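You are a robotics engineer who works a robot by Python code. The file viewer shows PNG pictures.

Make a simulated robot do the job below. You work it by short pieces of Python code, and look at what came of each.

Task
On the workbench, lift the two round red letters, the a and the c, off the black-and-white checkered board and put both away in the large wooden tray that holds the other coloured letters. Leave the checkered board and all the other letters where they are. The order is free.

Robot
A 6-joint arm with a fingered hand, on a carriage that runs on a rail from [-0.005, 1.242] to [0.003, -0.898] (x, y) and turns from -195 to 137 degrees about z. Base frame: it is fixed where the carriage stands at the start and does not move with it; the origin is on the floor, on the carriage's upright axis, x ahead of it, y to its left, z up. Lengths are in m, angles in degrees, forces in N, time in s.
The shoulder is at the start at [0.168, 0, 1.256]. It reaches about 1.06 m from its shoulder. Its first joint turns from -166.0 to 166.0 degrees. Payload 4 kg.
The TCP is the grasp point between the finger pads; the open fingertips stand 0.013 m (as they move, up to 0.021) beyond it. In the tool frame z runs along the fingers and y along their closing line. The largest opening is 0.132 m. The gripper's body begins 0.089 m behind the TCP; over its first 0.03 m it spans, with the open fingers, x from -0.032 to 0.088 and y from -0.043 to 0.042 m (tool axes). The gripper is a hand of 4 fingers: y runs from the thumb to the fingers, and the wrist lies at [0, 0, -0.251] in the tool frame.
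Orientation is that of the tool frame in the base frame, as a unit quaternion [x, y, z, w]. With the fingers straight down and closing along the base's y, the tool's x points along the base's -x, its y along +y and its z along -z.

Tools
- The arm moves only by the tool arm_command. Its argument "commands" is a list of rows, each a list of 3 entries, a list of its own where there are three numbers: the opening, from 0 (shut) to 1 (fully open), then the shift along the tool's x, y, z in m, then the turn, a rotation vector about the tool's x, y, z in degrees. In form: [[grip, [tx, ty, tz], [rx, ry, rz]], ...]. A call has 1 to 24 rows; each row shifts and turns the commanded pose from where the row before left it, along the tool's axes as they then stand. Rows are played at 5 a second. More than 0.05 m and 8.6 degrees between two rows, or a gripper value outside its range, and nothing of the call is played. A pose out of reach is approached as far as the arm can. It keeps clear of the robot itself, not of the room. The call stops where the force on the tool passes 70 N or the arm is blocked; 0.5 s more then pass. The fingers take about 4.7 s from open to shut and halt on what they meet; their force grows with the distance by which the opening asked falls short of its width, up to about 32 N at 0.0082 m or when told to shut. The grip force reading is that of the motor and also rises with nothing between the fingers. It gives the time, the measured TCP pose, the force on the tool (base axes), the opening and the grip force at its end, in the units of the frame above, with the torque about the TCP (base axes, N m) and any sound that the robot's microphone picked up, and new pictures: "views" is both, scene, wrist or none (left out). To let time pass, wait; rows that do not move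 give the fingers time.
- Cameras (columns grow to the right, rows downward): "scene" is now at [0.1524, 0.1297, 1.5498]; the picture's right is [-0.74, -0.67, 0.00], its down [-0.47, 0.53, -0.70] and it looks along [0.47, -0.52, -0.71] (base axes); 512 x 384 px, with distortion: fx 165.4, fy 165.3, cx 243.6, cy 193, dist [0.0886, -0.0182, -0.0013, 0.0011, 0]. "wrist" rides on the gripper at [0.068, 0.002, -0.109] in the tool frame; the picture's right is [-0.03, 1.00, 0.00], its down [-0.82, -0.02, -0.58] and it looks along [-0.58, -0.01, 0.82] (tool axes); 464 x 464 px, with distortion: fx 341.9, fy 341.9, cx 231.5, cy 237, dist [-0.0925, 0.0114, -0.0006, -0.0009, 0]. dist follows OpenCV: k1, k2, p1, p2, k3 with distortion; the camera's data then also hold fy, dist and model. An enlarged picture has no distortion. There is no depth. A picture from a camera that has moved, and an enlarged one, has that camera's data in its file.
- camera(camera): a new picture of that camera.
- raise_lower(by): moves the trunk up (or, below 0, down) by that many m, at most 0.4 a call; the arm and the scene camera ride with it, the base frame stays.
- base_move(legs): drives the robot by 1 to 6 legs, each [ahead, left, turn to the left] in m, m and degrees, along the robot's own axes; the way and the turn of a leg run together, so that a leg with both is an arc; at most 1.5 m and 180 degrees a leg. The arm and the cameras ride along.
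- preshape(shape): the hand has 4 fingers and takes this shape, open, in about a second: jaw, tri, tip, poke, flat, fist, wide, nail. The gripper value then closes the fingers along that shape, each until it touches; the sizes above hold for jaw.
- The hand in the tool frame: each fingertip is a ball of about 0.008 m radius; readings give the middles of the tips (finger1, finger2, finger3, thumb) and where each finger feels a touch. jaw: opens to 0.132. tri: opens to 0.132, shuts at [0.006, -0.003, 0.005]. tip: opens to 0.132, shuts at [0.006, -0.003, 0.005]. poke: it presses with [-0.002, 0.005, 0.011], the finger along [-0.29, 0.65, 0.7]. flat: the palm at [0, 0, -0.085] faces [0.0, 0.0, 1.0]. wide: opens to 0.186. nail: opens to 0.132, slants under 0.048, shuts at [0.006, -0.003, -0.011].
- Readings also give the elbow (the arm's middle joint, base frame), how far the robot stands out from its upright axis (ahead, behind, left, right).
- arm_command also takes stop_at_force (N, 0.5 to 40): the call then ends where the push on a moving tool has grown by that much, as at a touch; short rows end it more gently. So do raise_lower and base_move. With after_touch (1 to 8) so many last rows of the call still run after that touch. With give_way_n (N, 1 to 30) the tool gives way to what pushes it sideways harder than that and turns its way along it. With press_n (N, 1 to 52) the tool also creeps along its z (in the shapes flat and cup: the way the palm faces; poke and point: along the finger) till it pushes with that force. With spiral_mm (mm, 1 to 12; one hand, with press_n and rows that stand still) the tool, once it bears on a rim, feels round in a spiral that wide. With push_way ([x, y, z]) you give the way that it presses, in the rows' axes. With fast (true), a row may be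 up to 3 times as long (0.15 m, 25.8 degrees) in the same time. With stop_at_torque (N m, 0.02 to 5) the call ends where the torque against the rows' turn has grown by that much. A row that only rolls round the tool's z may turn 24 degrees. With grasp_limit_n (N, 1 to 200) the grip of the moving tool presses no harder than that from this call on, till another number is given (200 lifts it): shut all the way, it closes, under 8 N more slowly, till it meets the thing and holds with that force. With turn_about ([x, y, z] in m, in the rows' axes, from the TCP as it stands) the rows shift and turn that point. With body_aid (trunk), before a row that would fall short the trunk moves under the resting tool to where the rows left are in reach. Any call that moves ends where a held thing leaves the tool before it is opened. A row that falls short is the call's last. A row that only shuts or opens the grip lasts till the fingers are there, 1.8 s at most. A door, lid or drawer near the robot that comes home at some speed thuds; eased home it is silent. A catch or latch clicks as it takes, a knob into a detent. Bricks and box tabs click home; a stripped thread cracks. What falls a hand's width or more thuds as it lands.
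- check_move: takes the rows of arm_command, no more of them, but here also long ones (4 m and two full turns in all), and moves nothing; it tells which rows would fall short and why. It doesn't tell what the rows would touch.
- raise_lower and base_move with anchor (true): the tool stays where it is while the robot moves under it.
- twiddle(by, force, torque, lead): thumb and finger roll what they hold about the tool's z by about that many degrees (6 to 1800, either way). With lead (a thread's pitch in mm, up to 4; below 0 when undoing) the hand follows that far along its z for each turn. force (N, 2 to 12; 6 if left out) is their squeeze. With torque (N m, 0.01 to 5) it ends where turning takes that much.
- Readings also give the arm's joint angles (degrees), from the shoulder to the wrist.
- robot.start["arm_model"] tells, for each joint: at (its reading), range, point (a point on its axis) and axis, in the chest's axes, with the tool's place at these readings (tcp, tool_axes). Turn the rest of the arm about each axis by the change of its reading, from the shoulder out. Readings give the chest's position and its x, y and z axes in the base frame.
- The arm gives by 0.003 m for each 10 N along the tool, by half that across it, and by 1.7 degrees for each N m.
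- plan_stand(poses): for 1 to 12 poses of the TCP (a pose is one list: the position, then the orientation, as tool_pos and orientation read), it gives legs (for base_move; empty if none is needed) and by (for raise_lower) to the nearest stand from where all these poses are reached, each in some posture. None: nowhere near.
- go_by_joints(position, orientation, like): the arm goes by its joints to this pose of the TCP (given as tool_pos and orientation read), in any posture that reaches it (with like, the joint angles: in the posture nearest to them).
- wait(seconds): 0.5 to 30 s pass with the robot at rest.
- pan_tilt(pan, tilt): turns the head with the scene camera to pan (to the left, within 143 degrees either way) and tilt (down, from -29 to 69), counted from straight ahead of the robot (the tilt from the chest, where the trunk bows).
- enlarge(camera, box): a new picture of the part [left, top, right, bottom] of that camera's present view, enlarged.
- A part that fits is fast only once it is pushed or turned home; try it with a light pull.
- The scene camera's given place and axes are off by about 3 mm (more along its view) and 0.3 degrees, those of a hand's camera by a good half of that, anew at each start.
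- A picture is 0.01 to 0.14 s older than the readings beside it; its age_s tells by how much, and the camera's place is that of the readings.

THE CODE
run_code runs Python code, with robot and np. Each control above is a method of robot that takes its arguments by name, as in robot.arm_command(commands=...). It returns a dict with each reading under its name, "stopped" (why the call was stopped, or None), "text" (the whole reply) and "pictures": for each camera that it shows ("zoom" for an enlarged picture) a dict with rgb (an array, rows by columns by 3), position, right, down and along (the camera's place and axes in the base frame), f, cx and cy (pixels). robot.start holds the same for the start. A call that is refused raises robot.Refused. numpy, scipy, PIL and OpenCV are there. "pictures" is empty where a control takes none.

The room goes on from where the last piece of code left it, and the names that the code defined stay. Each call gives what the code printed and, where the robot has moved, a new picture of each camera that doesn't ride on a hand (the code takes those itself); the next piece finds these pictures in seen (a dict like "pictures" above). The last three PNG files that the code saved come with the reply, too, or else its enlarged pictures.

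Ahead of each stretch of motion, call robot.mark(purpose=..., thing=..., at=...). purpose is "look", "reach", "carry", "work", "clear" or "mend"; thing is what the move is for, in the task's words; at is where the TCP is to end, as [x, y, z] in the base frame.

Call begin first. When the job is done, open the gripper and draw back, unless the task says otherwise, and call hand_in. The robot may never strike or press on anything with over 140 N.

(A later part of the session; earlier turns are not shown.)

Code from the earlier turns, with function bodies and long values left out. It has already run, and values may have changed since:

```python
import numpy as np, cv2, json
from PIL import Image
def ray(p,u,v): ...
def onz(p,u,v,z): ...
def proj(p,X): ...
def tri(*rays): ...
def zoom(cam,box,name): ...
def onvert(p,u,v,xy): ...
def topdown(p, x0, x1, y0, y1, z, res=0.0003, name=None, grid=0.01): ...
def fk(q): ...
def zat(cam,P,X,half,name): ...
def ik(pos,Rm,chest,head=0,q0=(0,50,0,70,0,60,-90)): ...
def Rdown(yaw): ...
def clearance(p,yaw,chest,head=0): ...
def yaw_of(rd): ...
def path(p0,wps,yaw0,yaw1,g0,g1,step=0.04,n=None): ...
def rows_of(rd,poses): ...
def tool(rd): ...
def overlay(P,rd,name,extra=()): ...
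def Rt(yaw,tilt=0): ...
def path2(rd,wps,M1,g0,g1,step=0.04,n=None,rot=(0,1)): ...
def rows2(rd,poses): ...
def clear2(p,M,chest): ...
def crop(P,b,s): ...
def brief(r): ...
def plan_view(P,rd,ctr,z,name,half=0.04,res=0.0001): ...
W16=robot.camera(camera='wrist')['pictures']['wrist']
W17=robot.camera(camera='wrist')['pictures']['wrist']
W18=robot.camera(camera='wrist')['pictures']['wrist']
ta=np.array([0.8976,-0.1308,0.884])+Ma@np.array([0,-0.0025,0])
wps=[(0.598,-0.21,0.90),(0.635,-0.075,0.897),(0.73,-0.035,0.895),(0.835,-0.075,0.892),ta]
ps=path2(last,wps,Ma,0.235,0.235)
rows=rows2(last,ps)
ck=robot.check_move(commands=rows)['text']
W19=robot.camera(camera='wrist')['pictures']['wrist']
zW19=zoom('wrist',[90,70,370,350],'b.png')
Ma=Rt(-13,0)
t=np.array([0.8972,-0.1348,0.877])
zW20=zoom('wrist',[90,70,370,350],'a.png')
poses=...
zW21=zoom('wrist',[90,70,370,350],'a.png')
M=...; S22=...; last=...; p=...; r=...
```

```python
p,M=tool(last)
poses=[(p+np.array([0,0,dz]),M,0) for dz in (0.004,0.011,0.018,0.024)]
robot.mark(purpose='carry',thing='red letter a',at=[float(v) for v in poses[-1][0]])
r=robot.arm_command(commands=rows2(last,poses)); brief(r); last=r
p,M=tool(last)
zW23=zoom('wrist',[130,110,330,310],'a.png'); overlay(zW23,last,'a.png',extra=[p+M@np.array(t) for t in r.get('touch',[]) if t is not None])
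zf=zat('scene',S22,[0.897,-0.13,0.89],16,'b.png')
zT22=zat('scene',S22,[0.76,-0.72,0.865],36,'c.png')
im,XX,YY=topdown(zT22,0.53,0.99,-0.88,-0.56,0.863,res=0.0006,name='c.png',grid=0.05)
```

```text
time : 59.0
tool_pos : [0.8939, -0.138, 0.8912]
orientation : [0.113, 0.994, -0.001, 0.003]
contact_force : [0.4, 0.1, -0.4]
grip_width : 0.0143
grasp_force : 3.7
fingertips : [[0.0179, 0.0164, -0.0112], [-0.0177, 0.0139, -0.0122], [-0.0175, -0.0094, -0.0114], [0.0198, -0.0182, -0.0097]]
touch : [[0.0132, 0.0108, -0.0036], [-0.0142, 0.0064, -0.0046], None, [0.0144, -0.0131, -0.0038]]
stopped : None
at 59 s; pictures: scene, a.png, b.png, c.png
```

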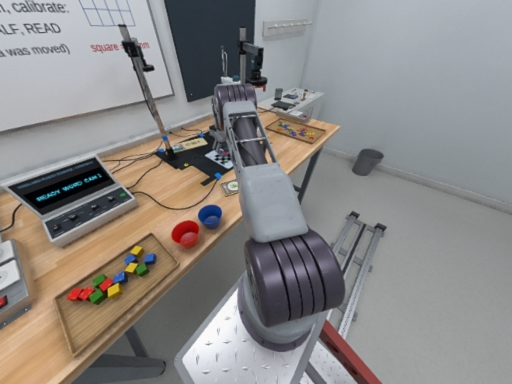

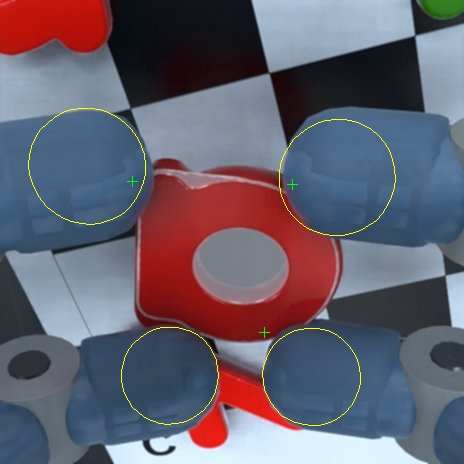

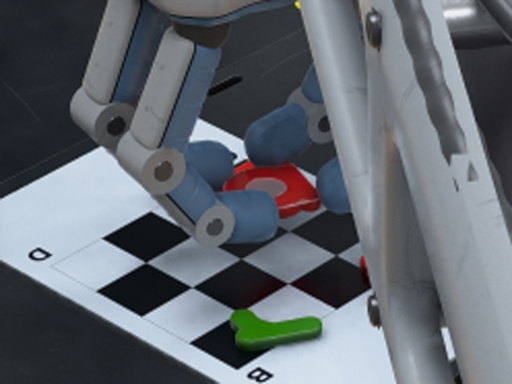

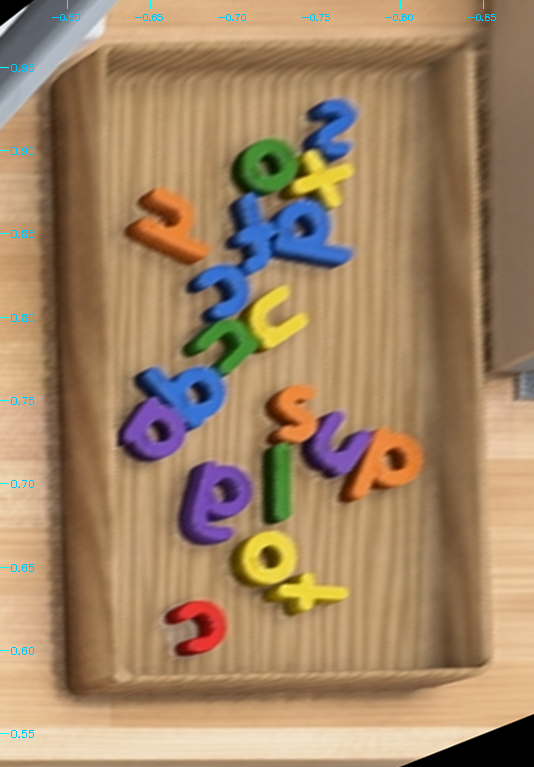

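```python
ps=path2(last,[(0.835,-0.078,0.892),(0.73,-0.04,0.892),(0.635,-0.078,0.892),(0.603,-0.15,0.894)],Rt(-55,0),0,0,step=0.026)
print(len(ps),min(clear2(p,M,last['chest position'])[0] for p,M,g in ps))
print([round(clear2([0.603,-0.15-d,0.894],Rt(-55),[0.2645,0.3015-d,1.124])[0],3) for d in np.arange(0,0.56,0.05)])
rows=rows2(last,ps); ck=robot.check_move(commands=rows)['text']
assert 'every row is in reach' in ck
robot.mark(purpose='carry',thing='red letter a',at=[0.785,-0.79,0.862])
r=robot.arm_command(commands=rows); brief(r); last=r
p,M=tool(last)
zW24=zoom('wrist',[130,110,330,310],'a.png'); overlay(zW24,last,'a.png',extra=[p+M@np.array(t) for t in r.get('touch',[]) if t is not None])
```

```text
17 0.09007710412614679
[np.float64(0.126), np.float64(0.111), np.float64(0.112), np.float64(0.127), np.float64(0.153), np.float64(0.183), np.float64(0.214), np.float64(0.248), np.float64(0.285), np.float64(0.323), np.float64(0.35), np.float64(0.372)]
time : 62.9
tool_pos : [0.6065, -0.1489, 0.8919]
orientation : [0.462, 0.887, 0.002, 0.0]
contact_force : [-0.1, 0.4, -0.4]
grip_width : 0.0146
grasp_force : 3.1
fingertips : [[0.0179, 0.0164, -0.0112], [-0.0183, 0.013, -0.0113], [-0.0178, -0.0109, -0.0118], [0.019, -0.0188, -0.0105]]
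touch : [[0.0134, 0.0087, -0.0032], [-0.0139, 0.0083, -0.0035], None, [0.0154, -0.0138, -0.0038]]
stopped : None
at 63 s; pictures: scene, a.png
```

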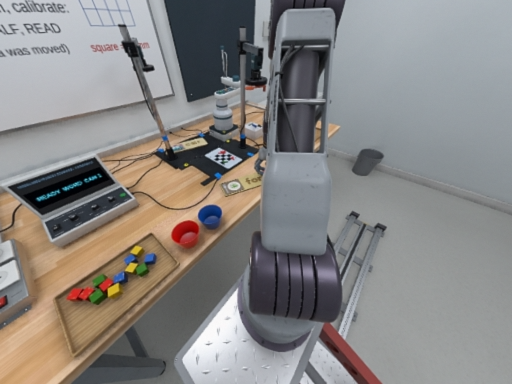

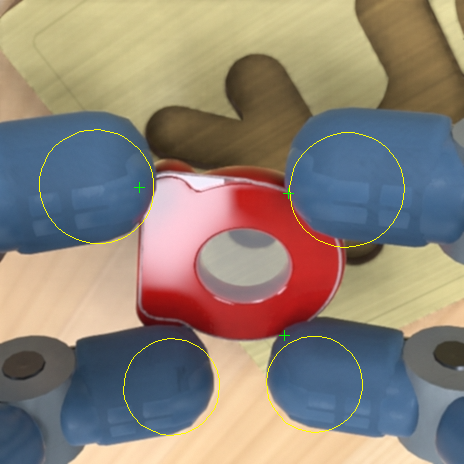

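```python
X,e=tri(ray(W16,378,94),ray(W17,440,137));print('rim',X,e)
X2,e=tri(ray(W18,377,97),ray(W17,440,137));print('rim',X2,e)
assert max(X[2],X2[2])<0.884
r=robot.base_move(legs=[[0,-0.55,0]]); brief(r); last=r; print(r['chest position'],r['robot x, y, heading'])
W25=robot.camera(camera='wrist')['pictures']['wrist'];Image.fromarray(W25['rgb']).save('a.png')
im,XX,YY=topdown(W25,0.58,0.90,-0.88,-0.60,0.866,res=0.0004,name='b.png',grid=0.02)
```

```text
rim [ 0.5747 -0.6297  0.8898] [0.0011967669858965009, 0.0011967669858966039]
rim [ 0.576  -0.627   0.8854] [0.0010809931536900133, 0.0010809931536900925]
Traceback (most recent call last):
  File "code45", line 4, in <module>
    assert max(X[2],X2[2])<0.884
           ^^^^^^^^^^^^^^^^^^^^^
AssertionError
at 63 s; pictures: none, as the robot has not moved
```

```python
ps=path2(last,[(0.603,-0.205,0.907)],Rt(-75,0),0,0,step=0.026)
r=robot.arm_command(commands=rows2(last,ps)); last=r
assert r['stopped'] is None and 'touch' in r, r['text']
r=robot.base_move(legs=[[0,-0.535,0]]); brief(r); last=r; print(r['chest position'],r['robot x, y, heading'])
W25=robot.camera(camera='wrist')['pictures']['wrist'];Image.fromarray(W25['rgb']).save('a.png')
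im,XX,YY=topdown(W25,0.56,0.88,-0.90,-0.62,0.866,res=0.0004,name='b.png',grid=0.02)
S25=robot.camera(camera='scene')['pictures']['scene']
zT25=zat('scene',S25,[0.76,-0.74,0.87],48,'c.png')
```

```text
time : 68.1
tool_pos : [0.6003, -0.7617, 0.9068]
orientation : [0.611, 0.791, 0.0, 0.002]
contact_force : [0.3, -0.3, 0.3]
grip_width : 0.0141
grasp_force : 3.1
fingertips : [[0.0183, 0.0158, -0.0097], [-0.0183, 0.013, -0.0113], [-0.0178, -0.0109, -0.0118], [0.019, -0.0188, -0.0105]]
touch : [[0.014, 0.0104, -0.0025], [-0.0144, 0.0076, -0.004], None, [0.0154, -0.0132, -0.0043]]
stopped : None
[0.2667, -0.2519, 1.1263] [0.0004, -0.247, -1.0]
at 68 s; pictures: scene, a.png, b.png, c.png
```

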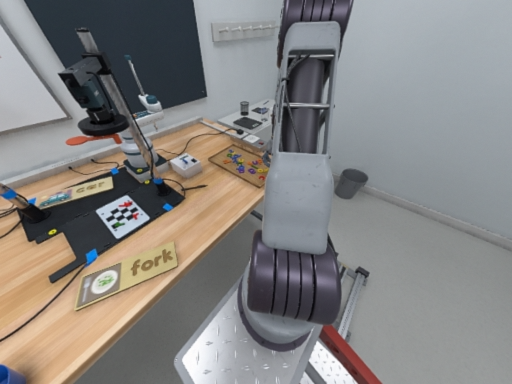

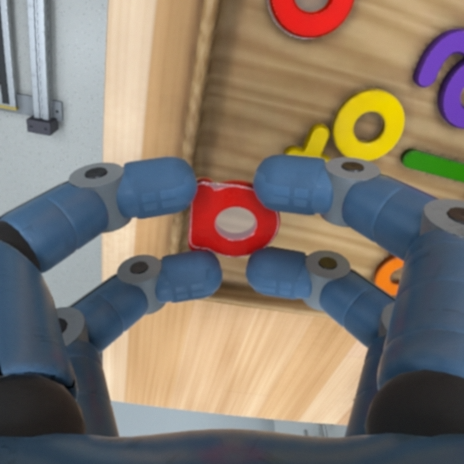

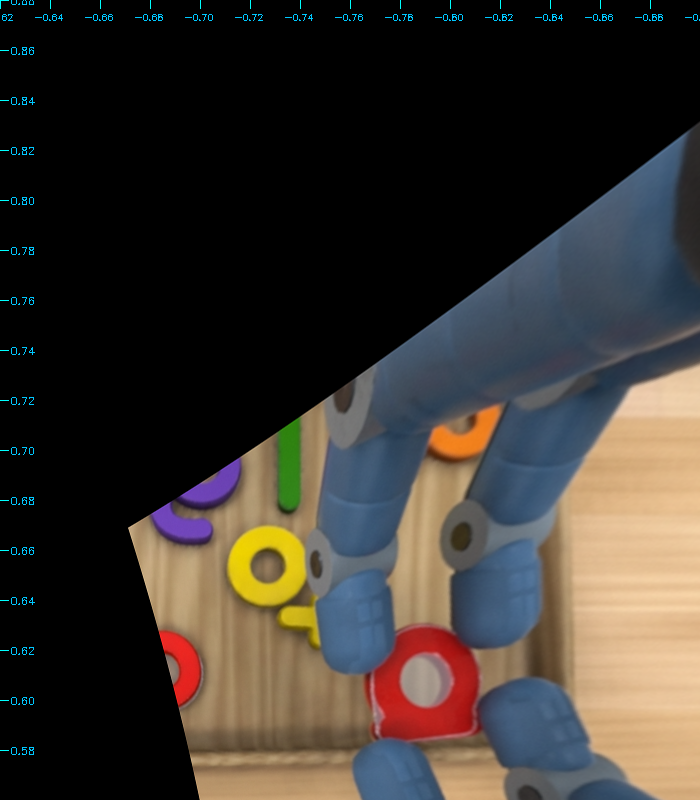

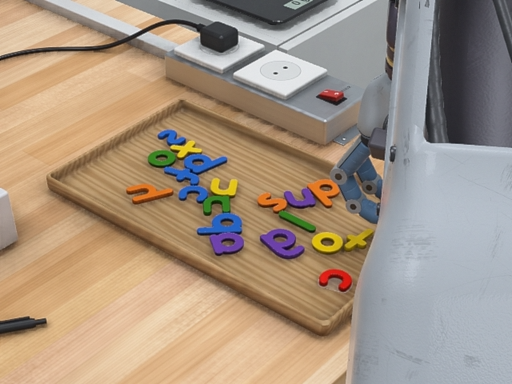

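```python
Mp=Rt(-90,0)
ps=path2(last,[(0.70,-0.785,0.902),(0.787,-0.796,0.882)],Mp,0,0,step=0.026)
rows=rows2(last,ps); ck=robot.check_move(commands=rows)['text']
assert 'every row is in reach' in ck
r=robot.arm_command(commands=rows); brief(r); last=r
W26=robot.camera(camera='wrist')['pictures']['wrist'];Image.fromarray(W26['rgb']).save('a.png')
plan_view(W26,last,(0.787,-0.79),0.866,'b.png',half=0.08,res=0.00022)
```

```text
time : 70.6
tool_pos : [0.7871, -0.7962, 0.8821]
orientation : [0.707, 0.707, -0.002, -0.001]
contact_force : [0.5, -1.1, -0.2]
grip_width : 0.0141
grasp_force : 3.1
fingertips : [[0.0183, 0.0158, -0.0097], [-0.0185, 0.0137, -0.0107], [-0.0178, -0.0109, -0.0118], [0.019, -0.0188, -0.0105]]
touch : [[0.0139, 0.0116, -0.0023], [-0.0143, 0.0077, -0.0039], None, [0.0155, -0.0137, -0.0038]]
stopped : None
at 71 s; pictures: scene, a.png, b.png
```

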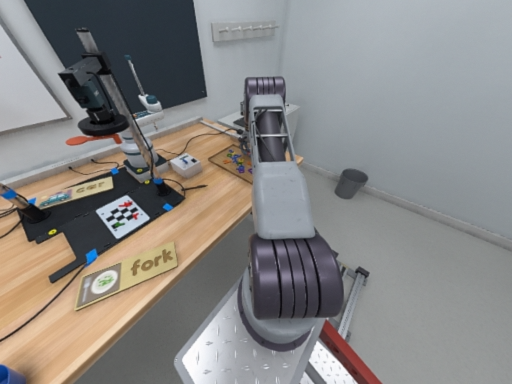

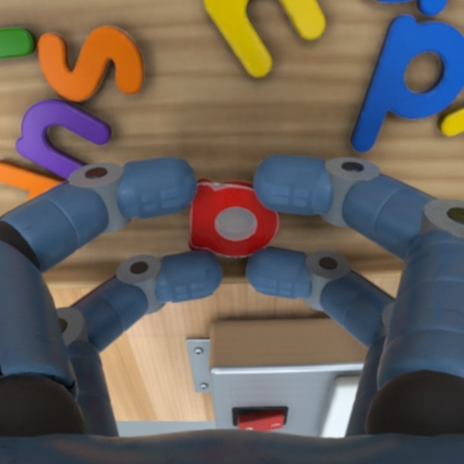

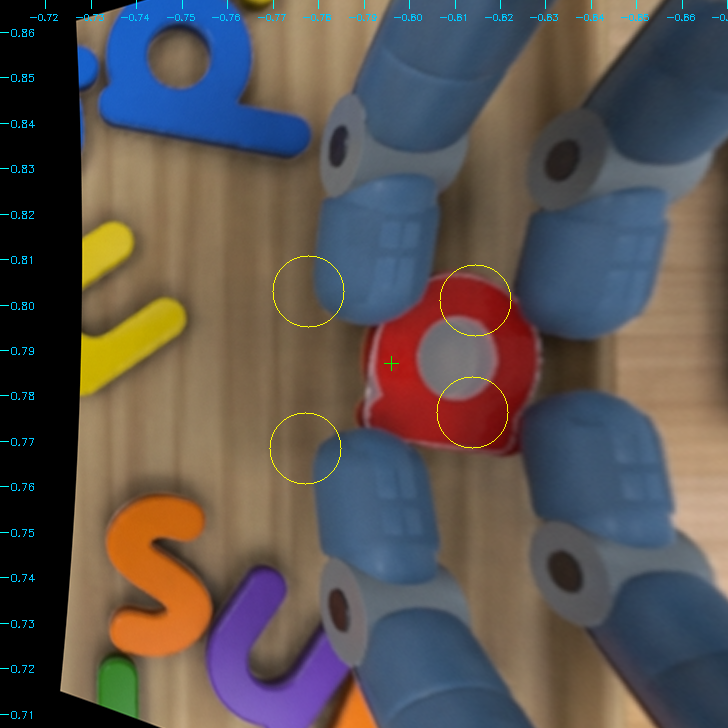

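```python
p,M=tool(last)
t=np.array([0.7875,-0.7955,0.868])
poses=path2(last,[t],Mp,0,0,n=2)+[(t+np.array([0,0,-0.0015*i]),Mp,0) for i in range(1,10)]
robot.mark(purpose='carry',thing='red letter a',at=[0.7875,-0.7955,0.861])
r=robot.arm_command(commands=rows2(last,poses),stop_at_force=2); brief(r); last=r
W27=robot.camera(camera='wrist')['pictures']['wrist'];Image.fromarray(W27['rgb']).save('a.png')
```

```text
time : 72.7
tool_pos : [0.7878, -0.7956, 0.8623]
orientation : [0.707, 0.707, 0.002, 0.001]
contact_force : [-0.7, -0.7, 0.3]
grip_width : 0.0148
grasp_force : 3.6
fingertips : [[0.0184, 0.0153, -0.0116], [-0.0181, 0.0128, -0.0107], [-0.0178, -0.0109, -0.0118], [0.019, -0.0188, -0.0105]]
touch : [[0.0143, 0.0103, -0.0048], [-0.0144, 0.0084, -0.004], None, [0.0151, -0.0131, -0.004]]
stopped : stopped in row 7: the force on the tool changed by as much as was asked; the commanded pose now lies on the row's line, as far along as the tool got
at 73 s; pictures: scene, a.png
```

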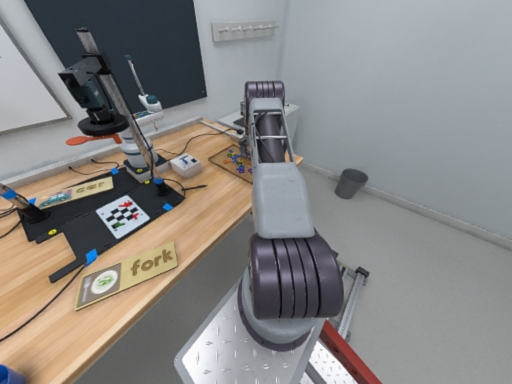

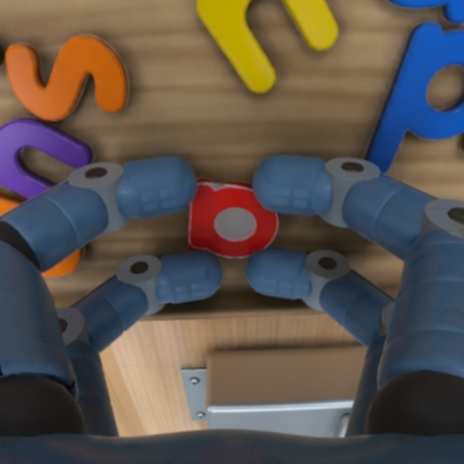

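```python
p,M=tool(last)
robot.mark(purpose='clear',thing='red letter a',at=[0.58,-0.80,1.0])
poses=[(p,M,0.225)]+[(p+np.array([0,0,dz]),M,0.225) for dz in (0.004,0.013,0.028)]
poses+=[(np.array(q),M,1.0) for q in [(0.781,-0.796,0.915),(0.762,-0.796,0.942),(0.73,-0.797,0.963),(0.693,-0.798,0.978),(0.655,-0.799,0.988),(0.62,-0.80,0.995),(0.594,-0.80,0.999),(0.58,-0.80,1.0)]]
poses+=[poses[-1]]
r=robot.arm_command(commands=rows2(last,poses)); brief(r); last=r
S28=robot.camera(camera='scene')['pictures']['scene']
zT28=zat('scene',S28,[0.75,-0.73,0.87],46,'a.png')
zD28=zat('scene',S28,[0.84,-0.10,0.87],75,'b.png')
im,XX,YY=topdown(zT28,0.53,0.99,-0.88,-0.56,0.863,res=0.0006,name='c.png',grid=0.05)
```

```text
time : 76.8
tool_pos : [0.5788, -0.7999, 1.002]
orientation : [0.707, 0.707, 0.003, 0.002]
contact_force : [-0.5, -0.3, -0.2]
grip_width : 0.1319
grasp_force : 0.1
fingertips : [[0.018, 0.0738, 0.0046], [-0.0174, 0.0738, 0.0045], [-0.0178, -0.0733, 0.0054], [0.0184, -0.0747, 0.0044]]
stopped : None
at 77 s; pictures: scene, a.png, b.png, c.png
```

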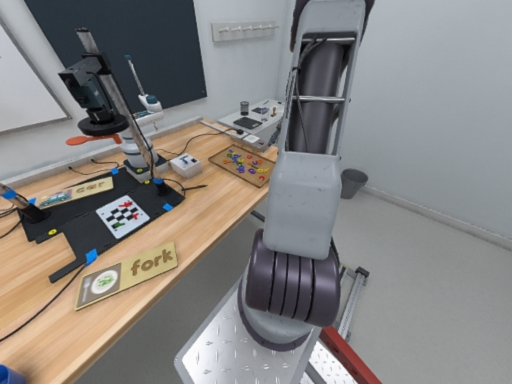

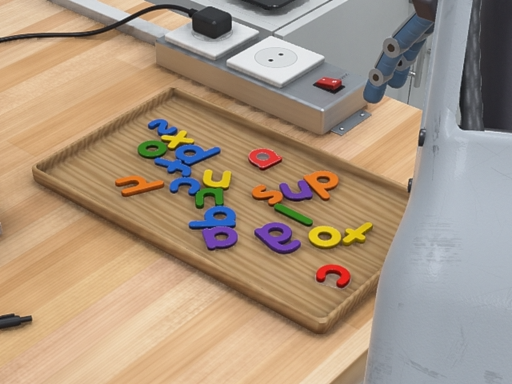

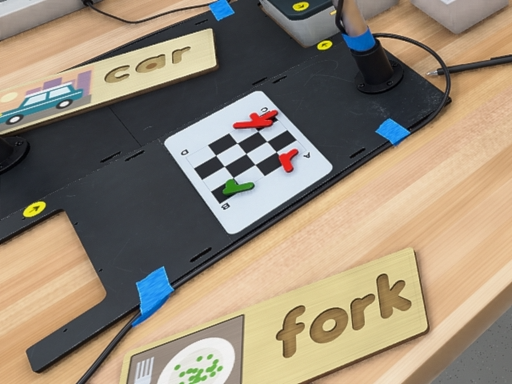

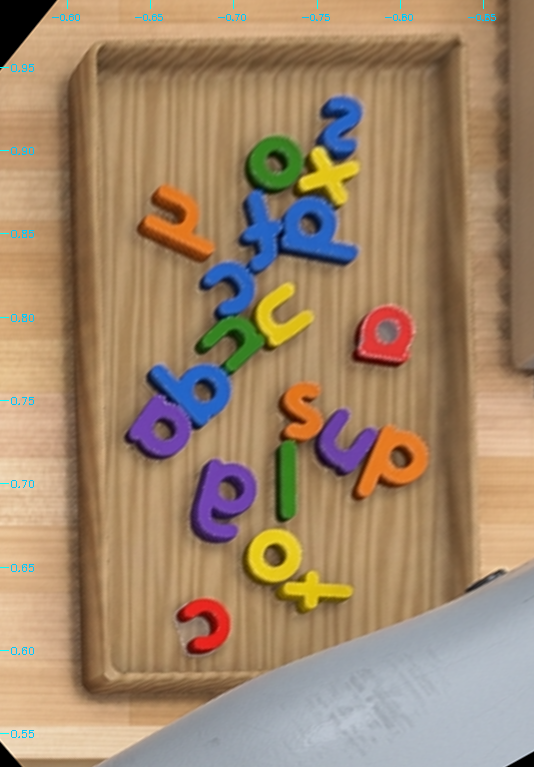

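Request:
hand_in()

```text
Handed in.
```

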